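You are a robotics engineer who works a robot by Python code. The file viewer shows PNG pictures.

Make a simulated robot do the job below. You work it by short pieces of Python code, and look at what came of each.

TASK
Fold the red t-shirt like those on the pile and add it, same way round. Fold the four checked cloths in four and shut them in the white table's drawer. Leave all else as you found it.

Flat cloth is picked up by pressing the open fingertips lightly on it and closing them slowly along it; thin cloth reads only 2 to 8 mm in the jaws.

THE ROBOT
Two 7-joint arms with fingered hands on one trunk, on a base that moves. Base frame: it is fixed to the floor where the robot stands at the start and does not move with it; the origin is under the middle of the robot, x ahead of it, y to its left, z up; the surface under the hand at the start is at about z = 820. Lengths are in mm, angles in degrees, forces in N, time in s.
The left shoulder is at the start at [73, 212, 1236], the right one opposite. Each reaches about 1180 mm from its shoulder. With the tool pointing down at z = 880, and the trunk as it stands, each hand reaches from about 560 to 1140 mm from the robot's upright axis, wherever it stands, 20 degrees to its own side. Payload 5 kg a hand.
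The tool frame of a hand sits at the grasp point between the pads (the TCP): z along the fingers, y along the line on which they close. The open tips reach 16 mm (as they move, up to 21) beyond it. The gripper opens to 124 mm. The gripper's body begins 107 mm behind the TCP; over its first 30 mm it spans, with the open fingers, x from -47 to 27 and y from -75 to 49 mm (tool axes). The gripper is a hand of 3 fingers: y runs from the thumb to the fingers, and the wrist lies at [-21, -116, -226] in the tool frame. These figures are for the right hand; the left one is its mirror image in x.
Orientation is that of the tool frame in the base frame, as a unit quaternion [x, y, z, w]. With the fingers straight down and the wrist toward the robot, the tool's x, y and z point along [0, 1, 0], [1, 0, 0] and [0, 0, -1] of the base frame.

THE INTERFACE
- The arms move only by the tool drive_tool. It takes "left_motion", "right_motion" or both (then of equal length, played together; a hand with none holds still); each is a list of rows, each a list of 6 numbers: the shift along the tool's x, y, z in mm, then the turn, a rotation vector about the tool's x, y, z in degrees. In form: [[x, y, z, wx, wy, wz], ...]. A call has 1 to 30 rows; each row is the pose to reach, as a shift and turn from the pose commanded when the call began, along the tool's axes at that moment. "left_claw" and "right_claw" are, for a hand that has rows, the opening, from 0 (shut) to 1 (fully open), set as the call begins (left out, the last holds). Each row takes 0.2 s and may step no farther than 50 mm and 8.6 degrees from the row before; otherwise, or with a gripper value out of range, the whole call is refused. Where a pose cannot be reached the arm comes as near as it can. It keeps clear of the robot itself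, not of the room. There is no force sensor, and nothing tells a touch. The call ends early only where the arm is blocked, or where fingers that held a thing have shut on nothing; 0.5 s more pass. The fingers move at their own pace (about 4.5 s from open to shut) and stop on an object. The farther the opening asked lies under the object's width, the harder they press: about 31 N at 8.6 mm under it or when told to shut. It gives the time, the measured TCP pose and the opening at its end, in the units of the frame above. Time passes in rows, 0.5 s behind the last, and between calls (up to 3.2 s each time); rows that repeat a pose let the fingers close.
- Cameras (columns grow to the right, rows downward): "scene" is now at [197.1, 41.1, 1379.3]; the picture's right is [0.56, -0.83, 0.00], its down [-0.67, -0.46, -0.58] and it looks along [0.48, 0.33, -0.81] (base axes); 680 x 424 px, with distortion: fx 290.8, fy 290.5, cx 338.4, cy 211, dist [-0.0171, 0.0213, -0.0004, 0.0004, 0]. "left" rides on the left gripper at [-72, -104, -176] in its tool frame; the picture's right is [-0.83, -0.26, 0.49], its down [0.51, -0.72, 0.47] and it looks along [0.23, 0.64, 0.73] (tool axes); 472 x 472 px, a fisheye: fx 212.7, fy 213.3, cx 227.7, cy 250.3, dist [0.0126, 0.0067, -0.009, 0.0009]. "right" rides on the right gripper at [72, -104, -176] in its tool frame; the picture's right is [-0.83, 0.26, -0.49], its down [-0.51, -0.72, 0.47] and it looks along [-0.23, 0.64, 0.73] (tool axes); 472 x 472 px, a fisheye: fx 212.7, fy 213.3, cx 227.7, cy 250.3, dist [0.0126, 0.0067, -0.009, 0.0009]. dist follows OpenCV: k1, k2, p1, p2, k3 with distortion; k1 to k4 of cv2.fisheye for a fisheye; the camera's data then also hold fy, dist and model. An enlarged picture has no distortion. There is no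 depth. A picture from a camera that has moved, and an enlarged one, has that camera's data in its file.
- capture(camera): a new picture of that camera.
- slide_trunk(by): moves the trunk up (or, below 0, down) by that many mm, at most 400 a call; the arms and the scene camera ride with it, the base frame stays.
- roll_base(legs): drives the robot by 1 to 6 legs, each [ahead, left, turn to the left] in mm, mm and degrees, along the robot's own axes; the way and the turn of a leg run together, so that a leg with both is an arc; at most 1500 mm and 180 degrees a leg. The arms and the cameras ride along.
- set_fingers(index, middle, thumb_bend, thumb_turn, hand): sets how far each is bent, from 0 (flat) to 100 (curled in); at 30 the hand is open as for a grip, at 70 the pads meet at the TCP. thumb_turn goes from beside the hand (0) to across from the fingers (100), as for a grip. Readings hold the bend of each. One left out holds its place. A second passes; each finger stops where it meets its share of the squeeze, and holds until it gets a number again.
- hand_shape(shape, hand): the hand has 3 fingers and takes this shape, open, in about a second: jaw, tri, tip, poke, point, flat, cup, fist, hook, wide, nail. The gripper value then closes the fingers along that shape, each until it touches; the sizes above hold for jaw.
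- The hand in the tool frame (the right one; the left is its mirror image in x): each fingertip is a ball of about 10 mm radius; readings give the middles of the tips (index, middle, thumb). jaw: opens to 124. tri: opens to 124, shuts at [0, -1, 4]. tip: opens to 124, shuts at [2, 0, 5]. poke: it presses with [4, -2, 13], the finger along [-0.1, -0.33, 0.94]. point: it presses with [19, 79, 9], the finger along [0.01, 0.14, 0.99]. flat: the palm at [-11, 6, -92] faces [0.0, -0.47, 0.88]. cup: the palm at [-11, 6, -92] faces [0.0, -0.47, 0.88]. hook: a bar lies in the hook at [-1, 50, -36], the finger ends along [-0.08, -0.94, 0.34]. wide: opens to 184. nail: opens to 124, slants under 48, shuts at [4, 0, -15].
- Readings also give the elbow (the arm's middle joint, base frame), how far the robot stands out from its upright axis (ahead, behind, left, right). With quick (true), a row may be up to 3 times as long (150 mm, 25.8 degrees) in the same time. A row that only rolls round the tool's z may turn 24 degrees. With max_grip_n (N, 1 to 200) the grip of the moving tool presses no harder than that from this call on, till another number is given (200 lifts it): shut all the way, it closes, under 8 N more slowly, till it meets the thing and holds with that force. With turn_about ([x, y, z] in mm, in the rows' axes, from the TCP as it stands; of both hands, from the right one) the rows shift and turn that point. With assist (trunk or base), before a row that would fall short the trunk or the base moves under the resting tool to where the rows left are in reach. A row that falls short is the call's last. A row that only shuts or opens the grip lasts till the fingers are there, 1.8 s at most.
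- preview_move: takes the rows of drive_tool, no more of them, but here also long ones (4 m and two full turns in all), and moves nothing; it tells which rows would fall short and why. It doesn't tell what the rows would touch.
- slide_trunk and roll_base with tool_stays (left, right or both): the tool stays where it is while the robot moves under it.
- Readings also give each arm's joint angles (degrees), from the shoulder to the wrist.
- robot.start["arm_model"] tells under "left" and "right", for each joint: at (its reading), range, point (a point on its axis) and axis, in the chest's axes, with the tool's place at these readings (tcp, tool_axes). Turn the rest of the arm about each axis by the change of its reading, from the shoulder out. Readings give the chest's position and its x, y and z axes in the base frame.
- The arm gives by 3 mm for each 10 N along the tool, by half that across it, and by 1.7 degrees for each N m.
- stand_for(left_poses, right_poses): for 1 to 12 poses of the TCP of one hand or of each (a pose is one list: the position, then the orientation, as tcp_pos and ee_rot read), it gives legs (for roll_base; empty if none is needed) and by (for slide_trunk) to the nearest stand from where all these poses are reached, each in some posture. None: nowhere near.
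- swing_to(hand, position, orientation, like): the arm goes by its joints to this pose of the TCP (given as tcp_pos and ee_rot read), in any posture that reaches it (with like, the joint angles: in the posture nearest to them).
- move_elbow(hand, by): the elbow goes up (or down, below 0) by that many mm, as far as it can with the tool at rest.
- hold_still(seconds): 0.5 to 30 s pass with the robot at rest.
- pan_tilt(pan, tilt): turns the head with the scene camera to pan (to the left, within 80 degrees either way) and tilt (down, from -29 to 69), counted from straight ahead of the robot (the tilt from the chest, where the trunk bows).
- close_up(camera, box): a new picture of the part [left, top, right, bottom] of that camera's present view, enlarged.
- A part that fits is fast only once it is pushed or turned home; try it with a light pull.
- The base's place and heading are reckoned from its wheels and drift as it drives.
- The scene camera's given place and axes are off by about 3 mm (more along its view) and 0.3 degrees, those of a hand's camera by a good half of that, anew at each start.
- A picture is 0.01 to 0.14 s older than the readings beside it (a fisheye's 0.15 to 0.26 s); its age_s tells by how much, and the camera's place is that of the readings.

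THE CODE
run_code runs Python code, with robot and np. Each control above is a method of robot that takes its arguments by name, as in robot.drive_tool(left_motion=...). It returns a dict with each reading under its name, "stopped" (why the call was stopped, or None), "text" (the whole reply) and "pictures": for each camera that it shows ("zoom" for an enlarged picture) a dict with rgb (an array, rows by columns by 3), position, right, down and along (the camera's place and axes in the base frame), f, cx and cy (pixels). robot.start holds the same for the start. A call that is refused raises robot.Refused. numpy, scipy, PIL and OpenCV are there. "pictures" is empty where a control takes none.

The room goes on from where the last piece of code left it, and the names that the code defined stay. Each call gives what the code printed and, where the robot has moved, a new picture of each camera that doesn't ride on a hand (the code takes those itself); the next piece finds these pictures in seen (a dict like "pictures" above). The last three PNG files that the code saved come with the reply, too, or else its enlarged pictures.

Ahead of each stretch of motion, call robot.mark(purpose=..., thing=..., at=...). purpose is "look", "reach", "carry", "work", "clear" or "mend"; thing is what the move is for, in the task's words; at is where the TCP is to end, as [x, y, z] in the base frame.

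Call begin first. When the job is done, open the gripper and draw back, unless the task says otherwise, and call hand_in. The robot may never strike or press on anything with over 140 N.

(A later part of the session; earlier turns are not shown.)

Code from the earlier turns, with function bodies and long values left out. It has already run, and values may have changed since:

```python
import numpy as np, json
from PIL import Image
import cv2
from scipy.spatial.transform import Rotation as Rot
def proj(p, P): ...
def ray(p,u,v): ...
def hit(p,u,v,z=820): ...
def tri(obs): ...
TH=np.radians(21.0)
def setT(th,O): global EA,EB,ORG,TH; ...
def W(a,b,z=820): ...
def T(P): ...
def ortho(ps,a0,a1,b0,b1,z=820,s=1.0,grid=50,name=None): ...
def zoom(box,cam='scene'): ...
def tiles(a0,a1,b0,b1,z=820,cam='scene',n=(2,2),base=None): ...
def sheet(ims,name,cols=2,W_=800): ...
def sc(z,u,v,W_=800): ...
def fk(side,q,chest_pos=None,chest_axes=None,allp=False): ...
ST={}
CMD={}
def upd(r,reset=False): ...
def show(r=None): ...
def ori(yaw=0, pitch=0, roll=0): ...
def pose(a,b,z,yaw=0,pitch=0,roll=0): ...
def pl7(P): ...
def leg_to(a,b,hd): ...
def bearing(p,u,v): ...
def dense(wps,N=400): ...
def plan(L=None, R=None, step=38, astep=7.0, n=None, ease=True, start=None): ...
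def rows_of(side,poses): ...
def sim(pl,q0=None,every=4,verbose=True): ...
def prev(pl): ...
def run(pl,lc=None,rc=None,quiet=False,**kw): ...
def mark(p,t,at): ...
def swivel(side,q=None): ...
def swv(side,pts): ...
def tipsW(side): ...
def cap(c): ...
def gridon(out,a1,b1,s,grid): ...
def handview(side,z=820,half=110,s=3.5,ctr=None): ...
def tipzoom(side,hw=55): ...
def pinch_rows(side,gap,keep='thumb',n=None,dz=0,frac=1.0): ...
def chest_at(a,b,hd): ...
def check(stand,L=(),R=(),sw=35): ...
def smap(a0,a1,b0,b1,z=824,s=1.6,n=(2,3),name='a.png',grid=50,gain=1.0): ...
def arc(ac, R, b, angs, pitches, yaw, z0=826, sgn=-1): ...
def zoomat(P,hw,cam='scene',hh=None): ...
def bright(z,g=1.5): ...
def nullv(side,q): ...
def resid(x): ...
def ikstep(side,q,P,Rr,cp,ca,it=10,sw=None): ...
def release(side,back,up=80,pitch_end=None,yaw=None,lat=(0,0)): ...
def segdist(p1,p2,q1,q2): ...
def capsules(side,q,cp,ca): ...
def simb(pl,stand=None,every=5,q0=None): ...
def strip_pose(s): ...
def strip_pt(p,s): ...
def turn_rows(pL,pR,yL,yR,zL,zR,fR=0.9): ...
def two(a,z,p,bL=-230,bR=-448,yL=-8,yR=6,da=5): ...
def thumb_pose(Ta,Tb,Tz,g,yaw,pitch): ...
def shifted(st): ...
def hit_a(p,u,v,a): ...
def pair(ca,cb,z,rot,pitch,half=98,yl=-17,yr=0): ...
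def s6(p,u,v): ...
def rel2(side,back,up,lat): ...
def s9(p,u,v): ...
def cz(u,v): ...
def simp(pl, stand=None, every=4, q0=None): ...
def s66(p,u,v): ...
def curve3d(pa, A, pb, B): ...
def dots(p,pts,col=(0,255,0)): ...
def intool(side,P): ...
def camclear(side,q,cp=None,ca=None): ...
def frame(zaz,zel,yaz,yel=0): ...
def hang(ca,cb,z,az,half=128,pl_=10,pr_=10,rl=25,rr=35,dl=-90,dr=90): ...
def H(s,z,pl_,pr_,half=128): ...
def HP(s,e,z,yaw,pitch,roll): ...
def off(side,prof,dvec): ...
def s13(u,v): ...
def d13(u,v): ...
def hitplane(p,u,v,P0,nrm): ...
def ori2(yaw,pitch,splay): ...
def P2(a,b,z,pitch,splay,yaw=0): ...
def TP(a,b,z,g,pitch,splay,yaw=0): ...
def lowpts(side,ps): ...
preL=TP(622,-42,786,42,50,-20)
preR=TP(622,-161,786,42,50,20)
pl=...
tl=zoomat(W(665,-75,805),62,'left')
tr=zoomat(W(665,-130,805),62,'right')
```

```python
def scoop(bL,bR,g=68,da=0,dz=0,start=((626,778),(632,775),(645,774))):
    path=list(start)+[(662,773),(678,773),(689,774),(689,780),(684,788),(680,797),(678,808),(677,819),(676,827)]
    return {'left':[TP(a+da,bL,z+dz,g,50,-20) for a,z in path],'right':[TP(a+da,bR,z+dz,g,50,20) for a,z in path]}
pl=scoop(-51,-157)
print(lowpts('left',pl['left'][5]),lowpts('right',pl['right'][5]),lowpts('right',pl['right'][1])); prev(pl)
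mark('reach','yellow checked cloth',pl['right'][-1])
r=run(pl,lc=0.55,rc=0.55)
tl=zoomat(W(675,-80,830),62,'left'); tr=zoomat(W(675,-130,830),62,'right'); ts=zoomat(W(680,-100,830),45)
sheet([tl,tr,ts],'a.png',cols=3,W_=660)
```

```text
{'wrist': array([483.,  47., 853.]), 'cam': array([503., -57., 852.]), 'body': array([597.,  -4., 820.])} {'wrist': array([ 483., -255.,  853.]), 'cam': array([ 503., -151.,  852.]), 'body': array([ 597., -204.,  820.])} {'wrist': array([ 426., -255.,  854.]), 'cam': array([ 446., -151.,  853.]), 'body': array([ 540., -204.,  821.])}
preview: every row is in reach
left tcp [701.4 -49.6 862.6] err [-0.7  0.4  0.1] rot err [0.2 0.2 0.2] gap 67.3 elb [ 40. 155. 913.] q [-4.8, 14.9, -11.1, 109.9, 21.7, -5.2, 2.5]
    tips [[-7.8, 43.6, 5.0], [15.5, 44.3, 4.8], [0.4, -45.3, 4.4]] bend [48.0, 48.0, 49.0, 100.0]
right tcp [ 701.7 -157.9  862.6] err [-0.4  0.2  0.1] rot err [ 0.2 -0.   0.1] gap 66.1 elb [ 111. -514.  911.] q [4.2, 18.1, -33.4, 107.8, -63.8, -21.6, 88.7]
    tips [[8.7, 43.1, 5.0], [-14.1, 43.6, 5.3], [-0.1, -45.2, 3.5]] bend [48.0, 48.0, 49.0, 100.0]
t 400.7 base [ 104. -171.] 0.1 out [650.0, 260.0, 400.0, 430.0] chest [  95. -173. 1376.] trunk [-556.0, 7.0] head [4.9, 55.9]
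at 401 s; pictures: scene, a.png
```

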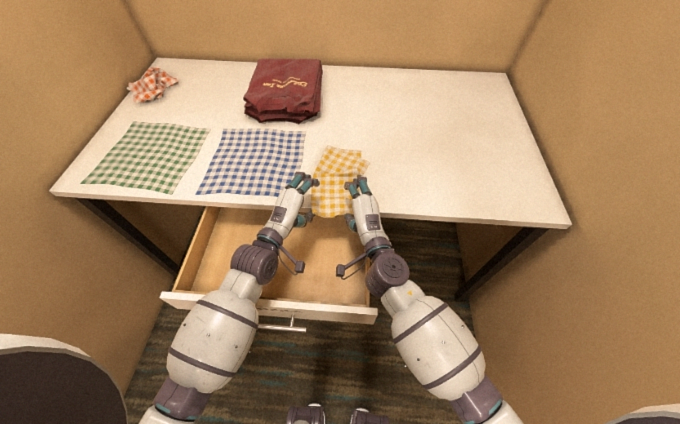

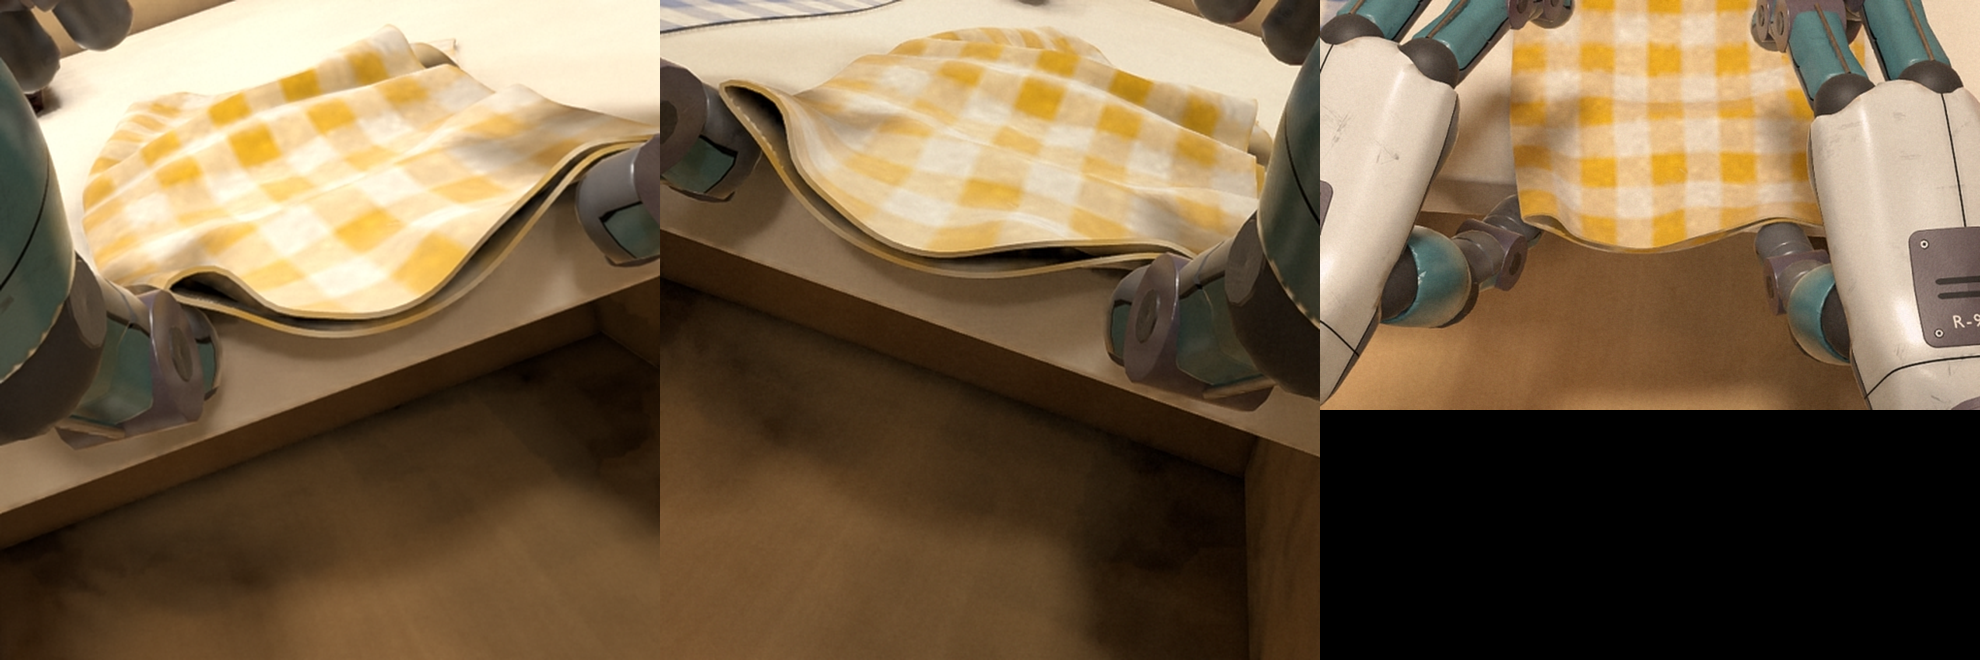

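```python
def closeon(bL,bR,a=677,z=828,g0=68,da=0):
    gs=[max(0,g0-5.4*(i+1)) for i in range(int(np.ceil(g0/5.4))+2)]
    return {'left':[TP(a+da,bL,z+0.1*i,g,50,-20) for i,g in enumerate(gs)],'right':[TP(a+da,bR,z+0.1*i,g,50,20) for i,g in enumerate(gs)]}
pl=closeon(-53,-157)
mark('work','yellow checked cloth',pl['right'][-1])
r=run(pl,lc=0,rc=0)
tl=zoomat(W(675,-80,830),62,'left'); tr=zoomat(W(675,-130,830),62,'right'); ts=zoomat(W(680,-100,830),45)
sheet([tl,tr,ts],'a.png',cols=3,W_=660)
```

```text
left tcp [681.3 -51.9 838.8] err [ 0.1  0.1 -0.1] rot err [0.1 0.1 0.1] gap 0.0 elb [ 23. 157. 917.] q [-6.9, 15.3, -12.0, 108.8, 21.4, -1.5, 2.2]
    tips [[-8.0, 6.9, 5.7], [15.1, -0.7, 2.5], [0.9, -8.9, 2.5]] bend [68.0, 73.0, 71.0, 100.0]
right tcp [ 681.5 -158.1  839.4] err [ 0.2 -0.1  0.5] rot err [0.1 0.  0.1] gap 0.0 elb [  81. -498.  908.] q [0.4, 16.0, -31.2, 106.7, -72.6, -18.5, 94.6]
    tips [[7.7, 5.2, 5.4], [-17.5, 3.4, 5.6], [-3.1, -8.7, 4.0]] bend [70.0, 71.0, 70.0, 100.0]
t 404.2 base [ 104. -171.] 0.1 out [600.0, 260.0, 410.0, 410.0] chest [  95. -173. 1376.] trunk [-556.0, 7.0] head [4.9, 55.9]
at 404 s; pictures: scene, a.png
```

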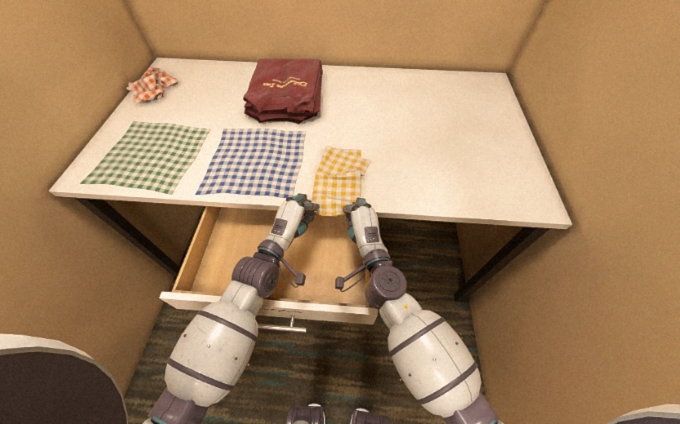

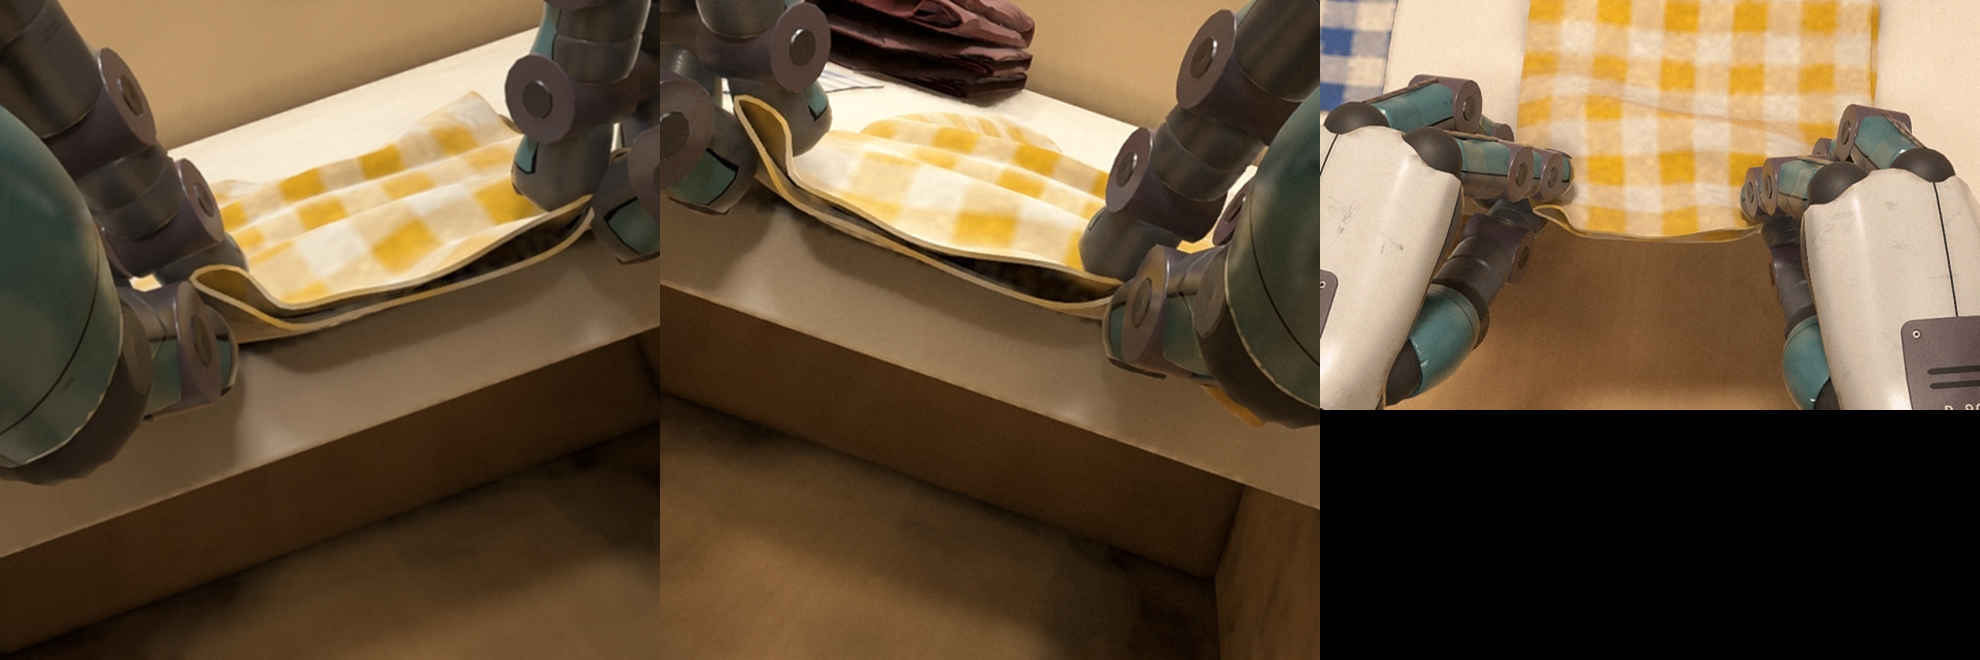

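```python
def PP(a,bc,z,pitch,half=55,sp=20,yaw=0): return P2(a,bc+half,z,pitch,-sp,yaw),P2(a,bc-half,z,pitch,sp,yaw)
def two(ws,**k): return plan(L=[w[0] for w in ws],R=[w[1] for w in ws],**k)
lift=[PP(700,-103,900,46,54),PP(730,-95,1020,38),PP(700,-80,1110,34),PP(610,-62,1112,36),PP(545,-56,1040,36)]
lay=[PP(540,-55,990,32),PP(580,-55,950,26),PP(664,-55,862,14)]
back=[PP(640,-55,845,14),PP(590,-55,805,16),PP(548,-55,765,18),PP(538,-55,740,18)]
pl=two(lift+lay+back,step=36); print(len(pl['left']))
simp(pl); simb(pl,every=5); prev(two(lift,step=36)); prev(pl)
```

```text
44
left plain: elbow end [-72. 153. 946.] b range 122.0 156.0 z min 901.0 q [-19.  14.  -2. 117.  28. -32.   2.] e 0.0
right plain: elbow end [ 122. -577.  933.] b range -588.0 -508.0 z min 910.0 q [  7.  27. -54. 114. -32. -49.  79.] e 0.0
0  l tcp[684 -52 847] elb[ 26 160 917] q[ -7  16 -12 110  10  -3  15] e0 r tcp[ 684 -158  847] elb[ 108 -532  917] q[  4  21 -36 108 -69 -24  95] e0 d 30
5  l tcp[699 -49 898] elb[ 58 205 926] q[ -3  21 -15 116  -8 -15  39] e0 r tcp[ 699 -157  898] elb[ 117 -516  912] q[  5  18 -33 114 -42 -26  68] e0 d 32
10  l tcp[724 -44 977] elb[132 275 956] q[  7  31 -20 123  -4 -32  48] e0 r tcp[ 724 -153  977] elb[ 199 -548  930] q[ 15  23 -37 121 -23 -43  59] e0 d 33
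15  l tcp[ 710  -29 1101] elb[198 317 991] q[ 16  37 -17 135  13 -54  45] e0 r tcp[ 710 -139 1101] elb[ 296 -546  958] q[ 28  22 -39 132  -8 -67  54] e0 d 34
20  l tcp[ 582   -4 1099] elb[ 39 296 975] q[ -7  33  -2 144  15 -51  36] e67 r tcp[ 582 -114 1099] elb[ 229 -539  933] q[ 20  22 -49 144 -23 -74  56] e2 d 70
25  l tcp[564   0 963] elb[-13 308 996] q[-15  35  -7 140   9 -41  40] e0 r tcp[ 564 -110  963] elb[ 160 -567  931] q[ 11  26 -50 135 -26 -64  64] e0 d 34
30  l tcp[663   0 867] elb[ 139  354 1012] q[  8  43 -25 121  16 -45  51] e0 r tcp[ 663 -110  867] elb[ 230 -545  935] q[ 20  23 -46 117  -6 -61  61] e0 d 34
35  l tcp[594   0 808] elb[  62  347 1009] q[ -4  42 -23 122   6 -37  53] e0 r tcp[ 594 -110  808] elb[ 158 -557  927] q[ 11  24 -48 118 -17 -55  66] e0 d 34
40  l tcp[549   0 766] elb[  -1  319 1001] q[-13  37 -20 120   0 -29  51] e0 r tcp[ 549 -110  766] elb[ 107 -560  927] q[  4  25 -49 116 -28 -49  72] e0 d 34
43  l tcp[538   0 740] elb[-14 307 996] q[-15  36 -20 117  -2 -26  51] e0 r tcp[ 538 -110  740] elb[  93 -556  926] q[  2  24 -49 114 -31 -46  74] e0 d 34
arms apart 30 max ik err 70.5 b range -641 427
preview: left hand would fall short: row 17, 18, 19, 20, 21, 22, 23, 24, 25 (row 17: joint 4 at its end (1 is at the shoulder); short by 15.0 mm and 0.0 degrees; no clear posture reaches the last pose from here; it does with the base -71.0 mm ahead and 71.0 to the left; it does with the tool turned by [2.0, -14.0, 4.0] degrees about the base axes; with assist the robot looks for a place from which the rows are in reach)
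preview: left hand would fall short: row 14, 15, 16, 17 (row 14: joint 4 at its end (1 is at the shoulder); short by 32.0 mm and 1.0 degrees; another posture of the arm reaches the last pose; with assist the robot looks for a place from which the rows are in reach)
at 405 s; pictures: scene
```

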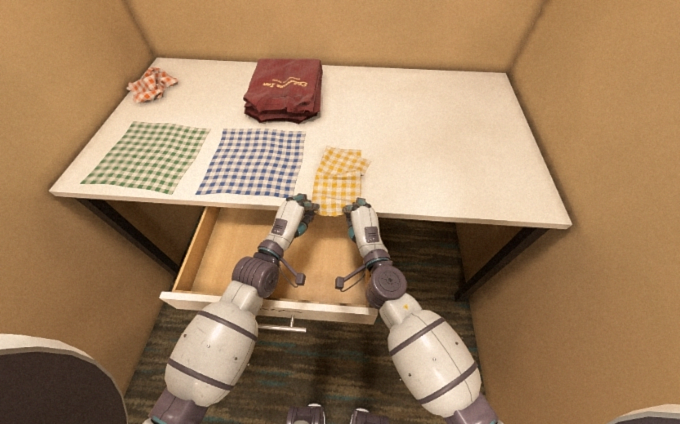

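```python
lift=[PP(698,-104,900,46,54),PP(720,-102,1020,38),PP(720,-100,1122,32)]
pl=two(lift,step=36); q0=simp(pl); prev(pl)
S3=(0,45,0)
st={'left':PP(616,116,1122,32)[0],'right':PP(616,116,1122,32)[1]}
ws=[PP(575,120,1080,34),PP(532,120,1010,34),PP(545,120,978,30),PP(585,120,942,25),PP(662,120,862,14),PP(640,120,845,14),PP(590,120,805,16),PP(538,120,740,18)]
pl2=two(ws,start=st,step=36); simb(pl2,S3,every=3,q0=q0); simp(pl2,S3,q0=q0)
```

```text
left plain: elbow end [217. 111. 910.] b range 110.0 155.0 z min 899.0 q [ 17.   9.  -3. 135.  19. -70.  15.] e 0.0
right plain: elbow end [ 340. -585.  999.] b range -595.0 -509.0 z min 910.0 q [ 36.  28. -42. 132.  -1. -72.  59.] e 0.0
preview: every row is in reach
0  l tcp[ 609  172 1116] elb[126 529 997] q[ 21  36 -19 135  14 -60  47] e0 r tcp[ 609   62 1116] elb[ 208 -340  970] q[ 31  24 -37 132  -3 -71  53] e0 d 34
3  l tcp[ 586  175 1093] elb[ 86 531 988] q[ 15  37 -18 137  11 -56  47] e0 r tcp[ 586   65 1093] elb[ 175 -345  958] q[ 26  24 -39 134  -7 -68  54] e0 d 34
6  l tcp[ 551  175 1051] elb[ 26 531 981] q[  6  37 -18 138   5 -50  48] e0 r tcp[ 551   65 1051] elb[ 124 -356  946] q[ 20  26 -41 135 -14 -64  57] e0 d 34
9  l tcp[541 175 984] elb[ -2 532 982] q[  2  37 -20 134   2 -45  50] e0 r tcp[541  65 984] elb[  90 -364  942] q[ 15  27 -42 131 -17 -58  60] e0 d 34
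12  l tcp[609 175 922] elb[ 76 534 988] q[ 14  38 -27 121  10 -47  50] e0 r tcp[609  65 922] elb[ 138 -348  946] q[ 21  25 -41 119  -5 -57  58] e0 d 34
15  l tcp[660 175 858] elb[131 519 991] q[ 22  36 -32 108  19 -47  48] e0 r tcp[660  65 858] elb[ 179 -330  953] q[ 27  23 -41 106   4 -55  55] e0 d 34
18  l tcp[598 175 812] elb[ 68 526 982] q[ 13  37 -32 112  10 -41  52] e0 r tcp[598  65 812] elb[ 116 -341  937] q[ 19  24 -42 109  -4 -51  59] e0 d 34
21  l tcp[563 175 775] elb[ 27 520 974] q[  7  36 -31 111   4 -36  54] e0 r tcp[563  65 775] elb[  75 -341  930] q[ 13  24 -42 109 -11 -46  62] e0 d 34
24  l tcp[543 175 748] elb[  2 511 967] q[  3  34 -30 110   0 -32  54] e0 r tcp[543  65 748] elb[  50 -338  926] q[ 10  24 -42 107 -16 -42  64] e0 d 34
25  l tcp[538 175 740] elb[ -5 507 965] q[  2  34 -29 109  -1 -31  54] e0 r tcp[538  65 740] elb[  43 -336  924] q[  9  23 -42 107 -17 -41  64] e0 d 34
arms apart 34 max ik err 0.0 b range -434 606
left plain: elbow end [-74. 333. 907.] b range 324.0 333.0 z min 899.0 q [ -6.  10.  -6. 109.  23. -37.   5.] e 0.0
right plain: elbow end [  70. -360.  937.] b range -391.0 -359.0 z min 937.0 q [ 13.  27. -48. 107. -19. -43.  72.] e 0.0
at 405 s; pictures: scene
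```

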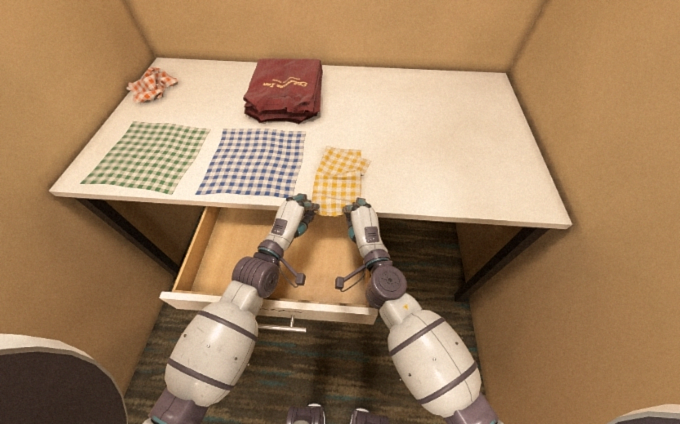

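```python
mark('carry','yellow checked cloth',lift[-1][1])
r=run(pl)
l=cap('left'); r_=cap('right'); z1=zoomat(W(740,-100,960),110)
sheet([l,r_,z1],'a.png',cols=3,W_=660)
```

```text
left tcp [ 719.2  -44.5 1122.5] err [-0.8  0.5  0.5] rot err [-0.1 -0.  -0.2] gap 0.0 elb [217. 136. 914.] q [17.0, 12.0, -4.6, 134.7, 18.4, -69.1, 19.0]
    tips [[-8.0, 6.9, 5.7], [15.1, -0.7, 2.5], [0.9, -8.9, 2.5]] bend [67.0, 73.0, 71.0, 100.0]
right tcp [ 720.  -154.1 1122.3] err [0.  0.9 0.3] rot err [ 0.1  0.  -0.1] gap 0.0 elb [ 340. -585.  999.] q [35.9, 27.7, -41.5, 131.9, -0.9, -71.6, 58.8]
    tips [[9.3, 4.6, 5.3], [-17.5, 3.4, 5.6], [-2.2, -7.8, 3.3]] bend [71.0, 71.0, 70.0, 100.0]
t 407.7 base [ 104. -171.] 0.1 out [650.0, 260.0, 380.0, 510.0] chest [  95. -173. 1376.] trunk [-556.0, 7.0] head [4.9, 55.9]
at 408 s; pictures: scene, a.png
```

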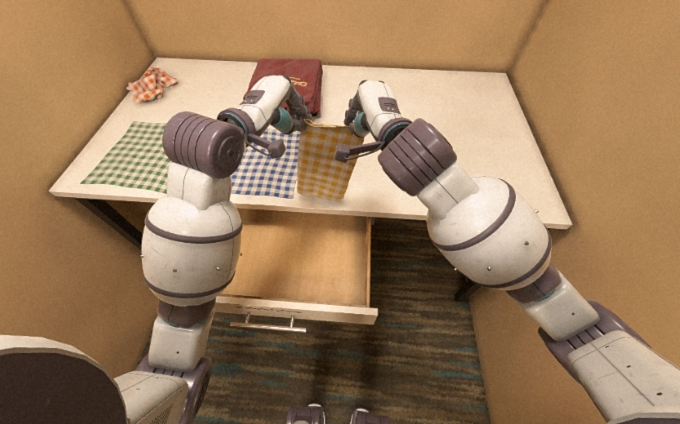

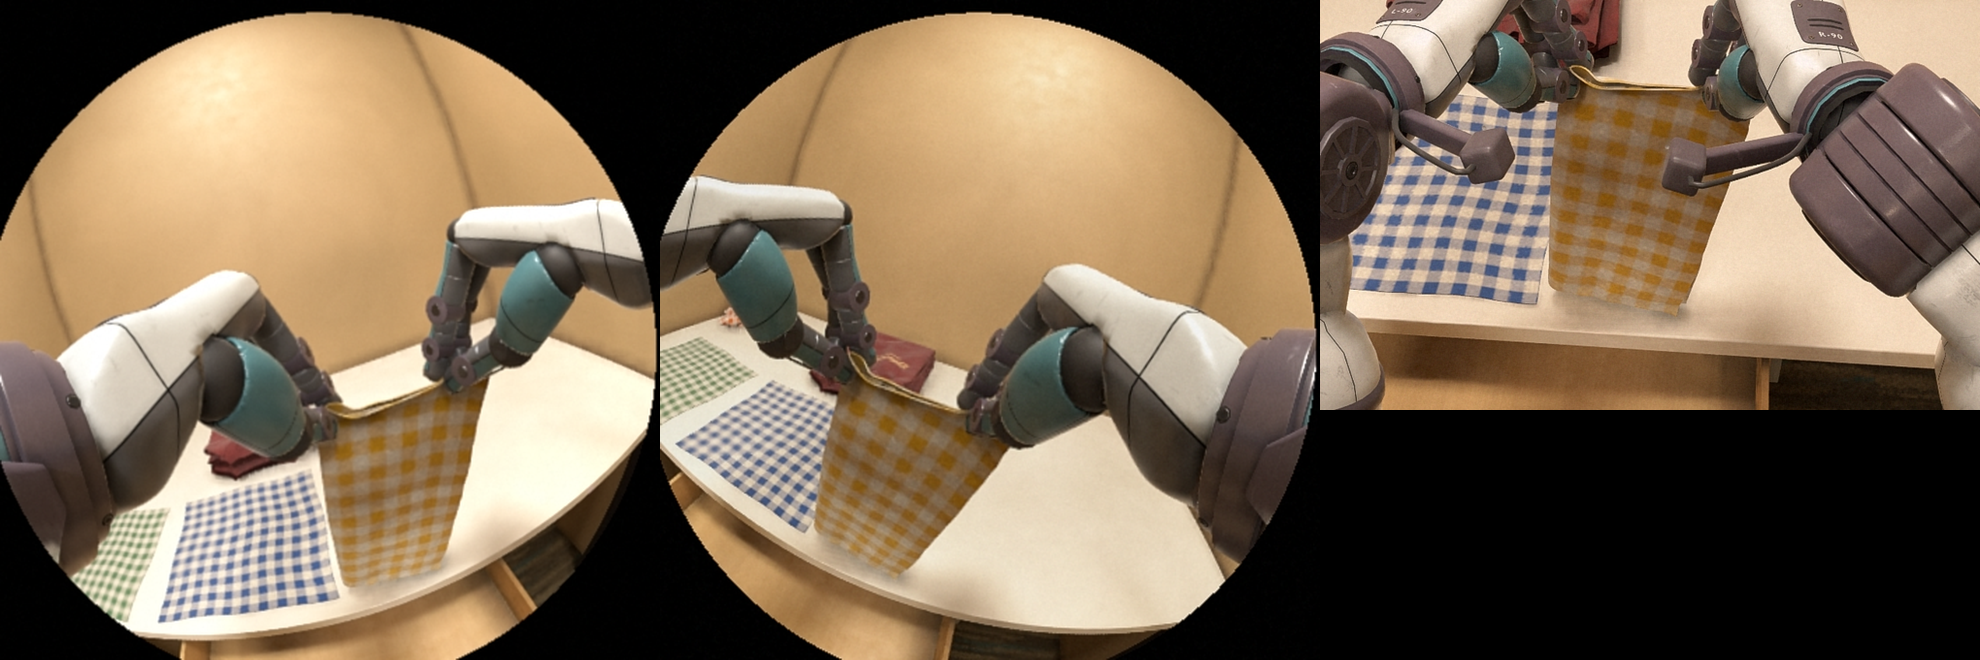

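```python
for o in ([s66(l,345,587),s66(r_,155,528),s66(z1,230,291)],[s66(l,441,567),s66(r_,243,574),s66(z1,357,316)]):
    X,e=tri(o); print(T(X).round(),np.round(e,1))
zb=zoomat(W(730,-130,850),28); zr=zoomat(W(730,-130,880),45,'right')
sheet([zb,zr],'a.png',cols=2,W_=700)
sh=shifted(S3); mark('carry','yellow checked cloth',sh['right'])
dl={k:(T(CMD[k][0])-T(ST[k+'_tcp_pos'])) for k in CMD}
r=upd(robot.roll_base(legs=[leg_to(*S3)]),True); show(r)
```

```text
[741.   7. 825.] [2.5 3.7 1.6]
[ 730. -129.  814.] [ 7.  10.3  5.2]
left tcp [ 614.5  168.2 1122.6] err [0. 0. 0.] rot err [0. 0. 0.] gap 0.0 elb [113. 349. 915.] q [17.1, 12.0, -4.6, 134.7, 18.3, -69.1, 18.9]
    tips [[-8.0, 6.9, 5.7], [15.1, -0.7, 2.5], [0.9, -8.9, 2.5]] bend [67.0, 73.0, 71.0, 100.0]
right tcp [ 615.    59.  1122.4] err [0. 0. 0.] rot err [0. 0. 0.] gap 0.0 elb [ 235. -372.  999.] q [35.9, 27.7, -41.5, 132.0, -1.0, -71.6, 58.8]
    tips [[8.7, 2.2, 5.3], [-17.5, 3.4, 5.6], [-3.7, -8.2, 4.0]] bend [71.0, 71.0, 70.0, 100.0]
t 414.1 base [ 5. 39.] 0.5 out [650.0, 260.0, 380.0, 500.0] chest [ -10.   41. 1376.] trunk [-556.0, 7.0] head [4.9, 55.9]
at 414 s; pictures: scene, a.png
```

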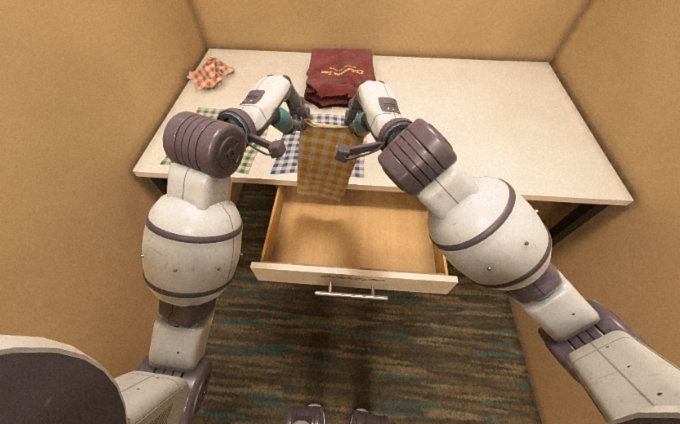

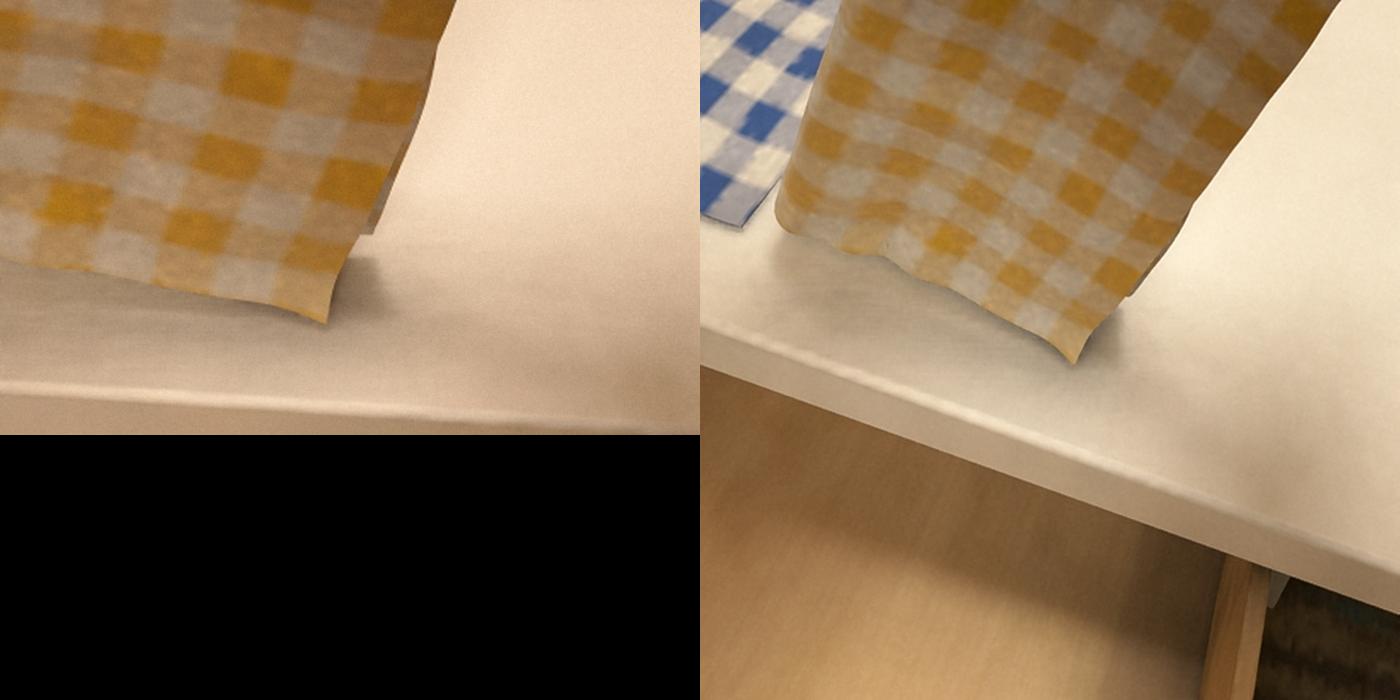

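```python
z=zoomat(W(560,35,780),125); l=cap('left'); r_=cap('right')
im=bright(z,1.2).copy()
for P in [W(a_,b_,zz) for a_,b_,zz in ((401,313,790),(409,-243,790),(430,286,783),(430,-215,783),(692,286,783),(697,-215,783),(688,300,820),(696,-300,820))]:
    u,v=proj(z,P); cv2.circle(im,(int(round(u)),int(round(v))),2,(0,255,0),-1)
Image.fromarray(im).resize((1360,846),Image.LANCZOS).save('a.png'); sheet([l,r_],'b.png',cols=2,W_=660)
```

```text
at 417 s; pictures: a.png, b.png
```

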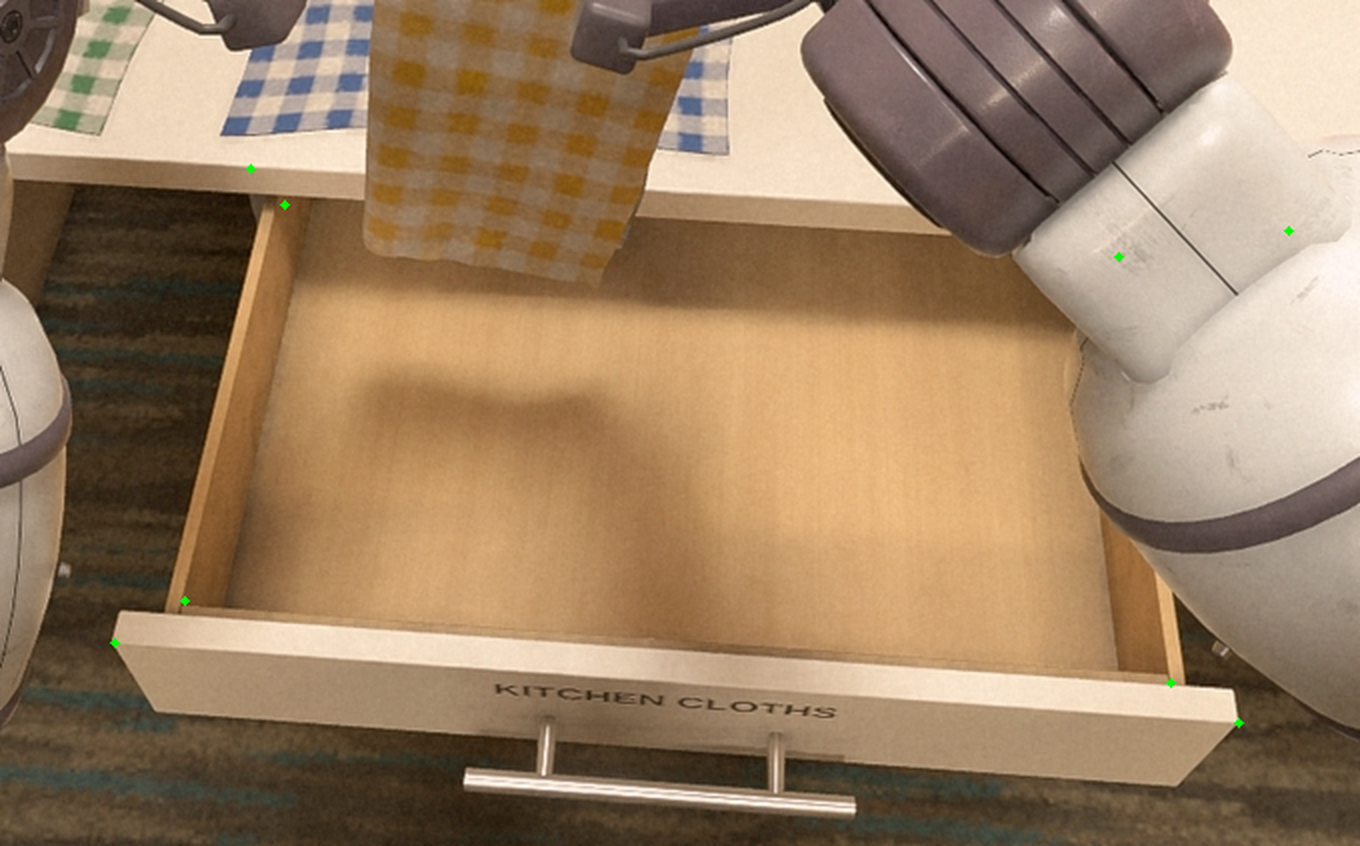

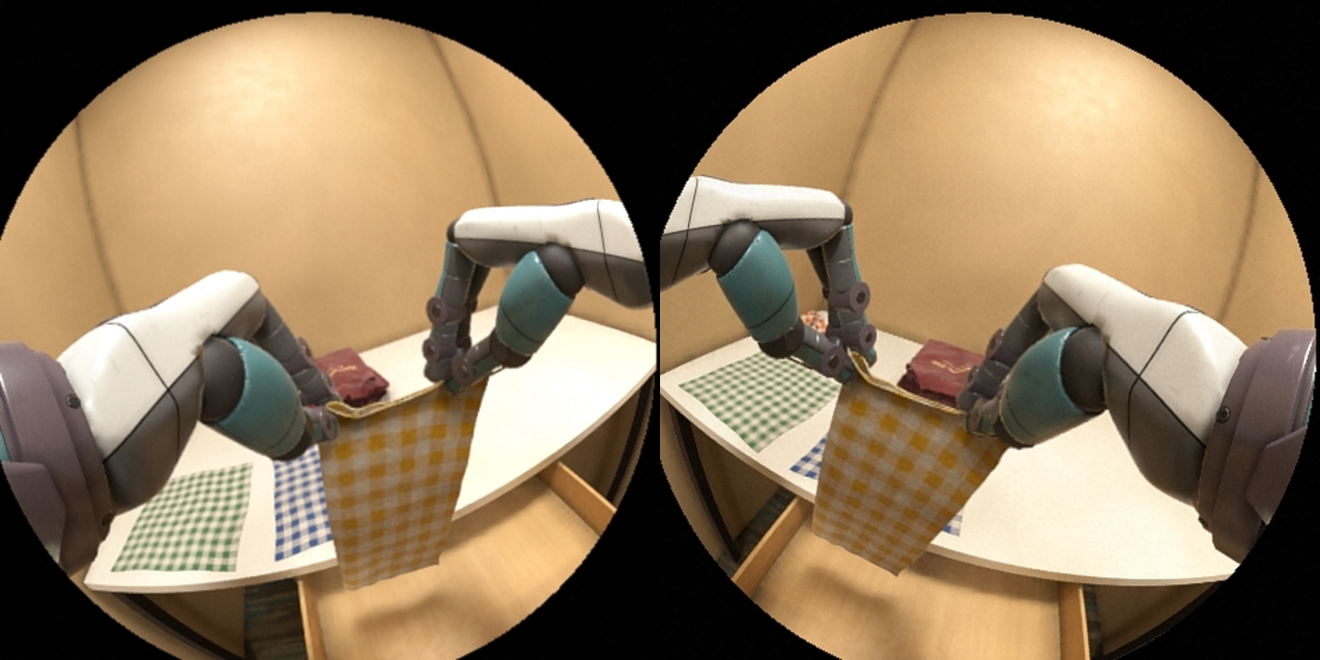

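```python
def PS(a,bc,z,pitch,dang=0,sk=6,half=55,sp=20,rot=6):
    d=np.array([np.sin(np.radians(dang)),-np.cos(np.radians(dang))])*sk
    return P2(a+d[0],bc+half,z+d[1],pitch,-sp-rot),P2(a-d[0],bc-half,z-d[1],pitch,sp-rot)
ws=[PS(565,122,1085,34,sk=4,rot=4),PS(505,128,1022,34),PS(497,128,997,32),PS(540,128,976,28),PS(590,128,935,22),PS(664,128,862,12)]
pl=two(ws,step=30); print(len(pl['left'])); simp(pl); r=prev(pl)
```

```text
23
left plain: elbow end [ 86. 365. 912.] b range 351.0 381.0 z min 906.0 q [ 14.  14.  -6. 106.  31. -56.  14.] e 0.0
right plain: elbow end [ 223. -334.  975.] b range -373.0 -334.0 z min 951.0 q [ 34.  23. -48. 106.   3. -64.  59.] e 0.0
preview: every row is in reach
at 417 s; pictures: scene
```

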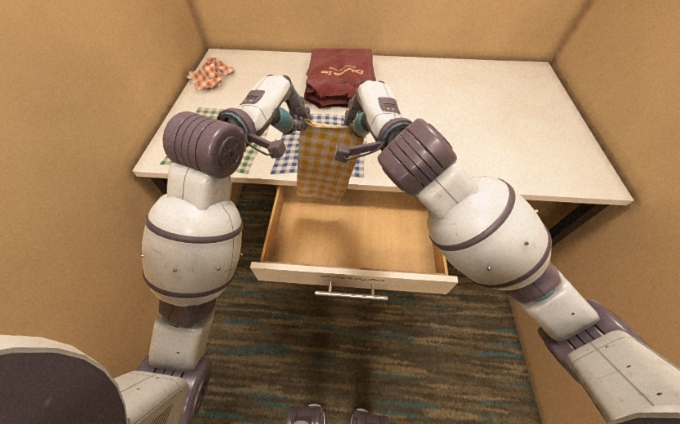

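```python
mark('work','yellow checked cloth',ws[-1][1])
r=run(pl)
ps=smap(420,760,-40,320,z=708,s=2.4,n=(2,2),name='a.png',grid=20,gain=1.2)
l=cap('left'); r_=cap('right'); sheet([l,r_],'b.png',cols=2,W_=700)
```

```text
left tcp [664.  181.9 856.3] err [-0.  -1.1  0.3] rot err [-0.1 -0.2  0.2] gap 0.0 elb [ 86. 366. 913.] q [13.7, 14.3, -6.4, 105.4, 31.1, -55.4, 13.8]
    tips [[-9.3, 6.9, 6.3], [15.1, -0.7, 2.5], [0.9, -8.9, 2.5]] bend [67.0, 73.0, 71.0, 100.0]
right tcp [664.   72.7 867.3] err [ 0.  -0.3 -0.7] rot err [ 0.2  0.  -0.2] gap 0.0 elb [ 222. -333.  974.] q [33.3, 23.0, -47.6, 105.6, 3.0, -63.7, 58.6]
    tips [[8.7, 2.2, 5.3], [-17.5, 3.4, 5.6], [-3.7, -8.2, 4.0]] bend [71.0, 71.0, 70.0, 100.0]
t 422.1 base [ 4. 39.] 0.5 out [710.0, 260.0, 400.0, 460.0] chest [ -10.   40. 1376.] trunk [-556.0, 7.0] head [4.9, 55.9]
at 422 s; pictures: scene, a.png, b.png
```

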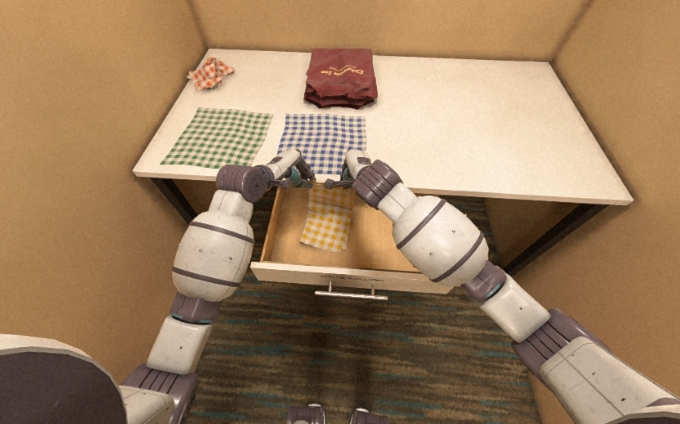

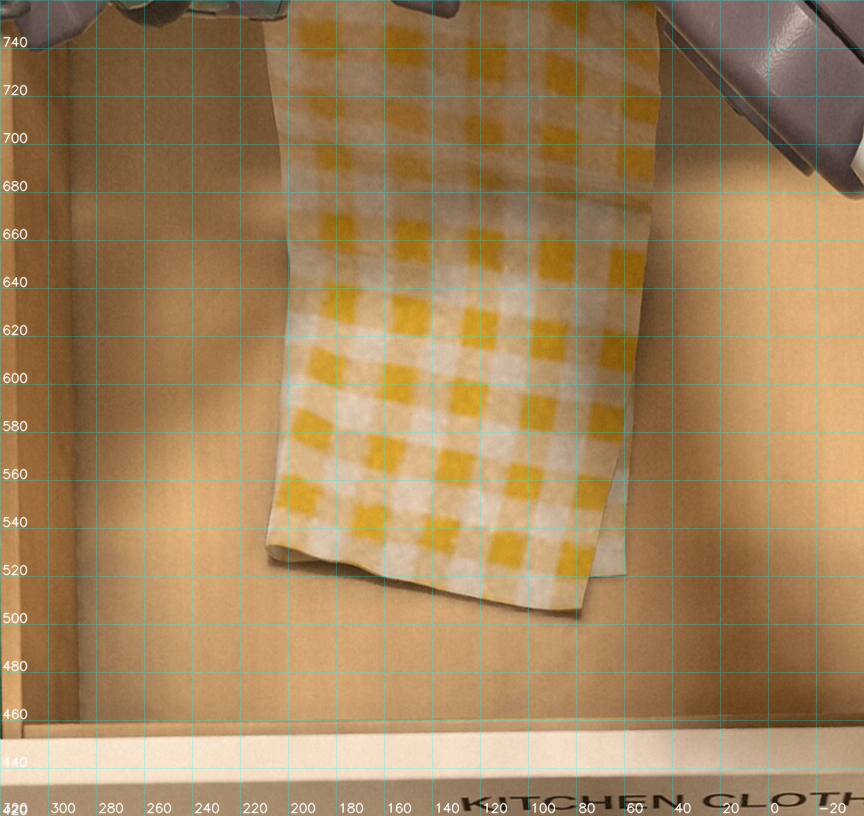

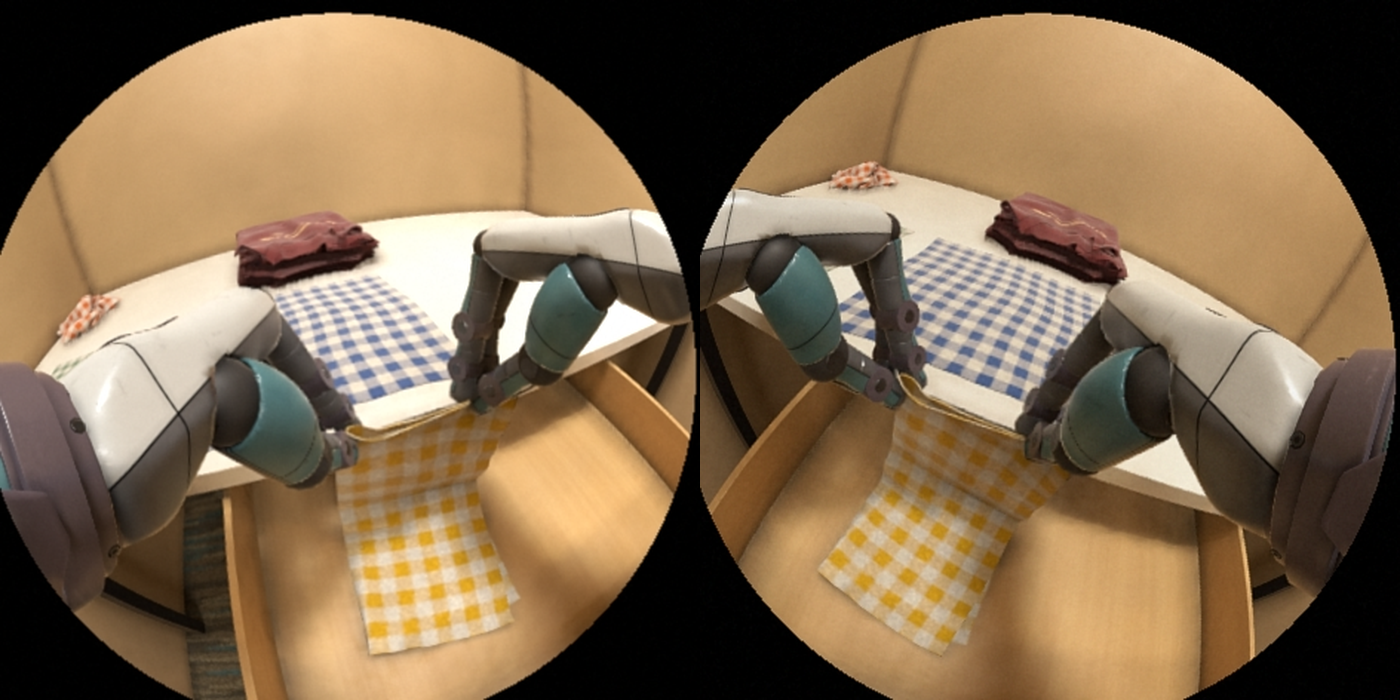

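```python
ws=[PS(636,131,846,13,15),PS(588,134,808,15,45),PS(549,137,766,17,70,half=54),PS(537,138,740,17,85,sk=7,half=54)]
pl=two(ws,step=22); print(len(pl['left']),lowpts('right',ws[-1][1]),lowpts('left',ws[-1][0])); 
mark('work','yellow checked cloth',ws[-1][1])
r=run(pl)
ps=smap(420,760,-40,320,z=714,s=2.4,n=(2,2),name='a.png',grid=20,gain=1.2)
sheet([tipzoom('left',100),tipzoom('right',100)],'b.png',cols=2,W_=700)
```

```text
14 {'wrist': array([356.,   9., 912.]), 'cam': array([376., 111., 890.]), 'body': array([435.,  48., 818.])} {'wrist': array([376., 310., 891.]), 'cam': array([389., 204., 890.]), 'body': array([452., 248., 807.])}
left tcp [543.6 191.1 738.7] err [-0.4 -0.9 -0.7] rot err [ 0.1 -0.1  0.1] gap 0.0 elb [-59. 385. 917.] q [-4.3, 16.7, -7.1, 106.4, 34.9, -34.1, 5.2]
    tips [[-9.3, 6.9, 6.3], [15.1, -0.7, 2.5], [0.9, -8.9, 2.5]] bend [67.0, 73.0, 71.0, 100.0]
right tcp [529.6  84.4 741.1] err [-0.4  0.4  0.5] rot err [0.3 0.3 0.1] gap 0.0 elb [  86. -342.  931.] q [15.3, 24.2, -51.6, 107.3, -21.8, -52.4, 70.9]
    tips [[8.7, 2.2, 5.3], [-17.5, 3.4, 5.6], [-3.7, -8.2, 4.0]] bend [71.0, 71.0, 70.0, 100.0]
t 425.5 base [ 5. 39.] 0.5 out [590.0, 260.0, 420.0, 470.0] chest [ -10.   40. 1376.] trunk [-556.0, 7.0] head [4.9, 55.9]
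at 426 s; pictures: scene, a.png, b.png
```

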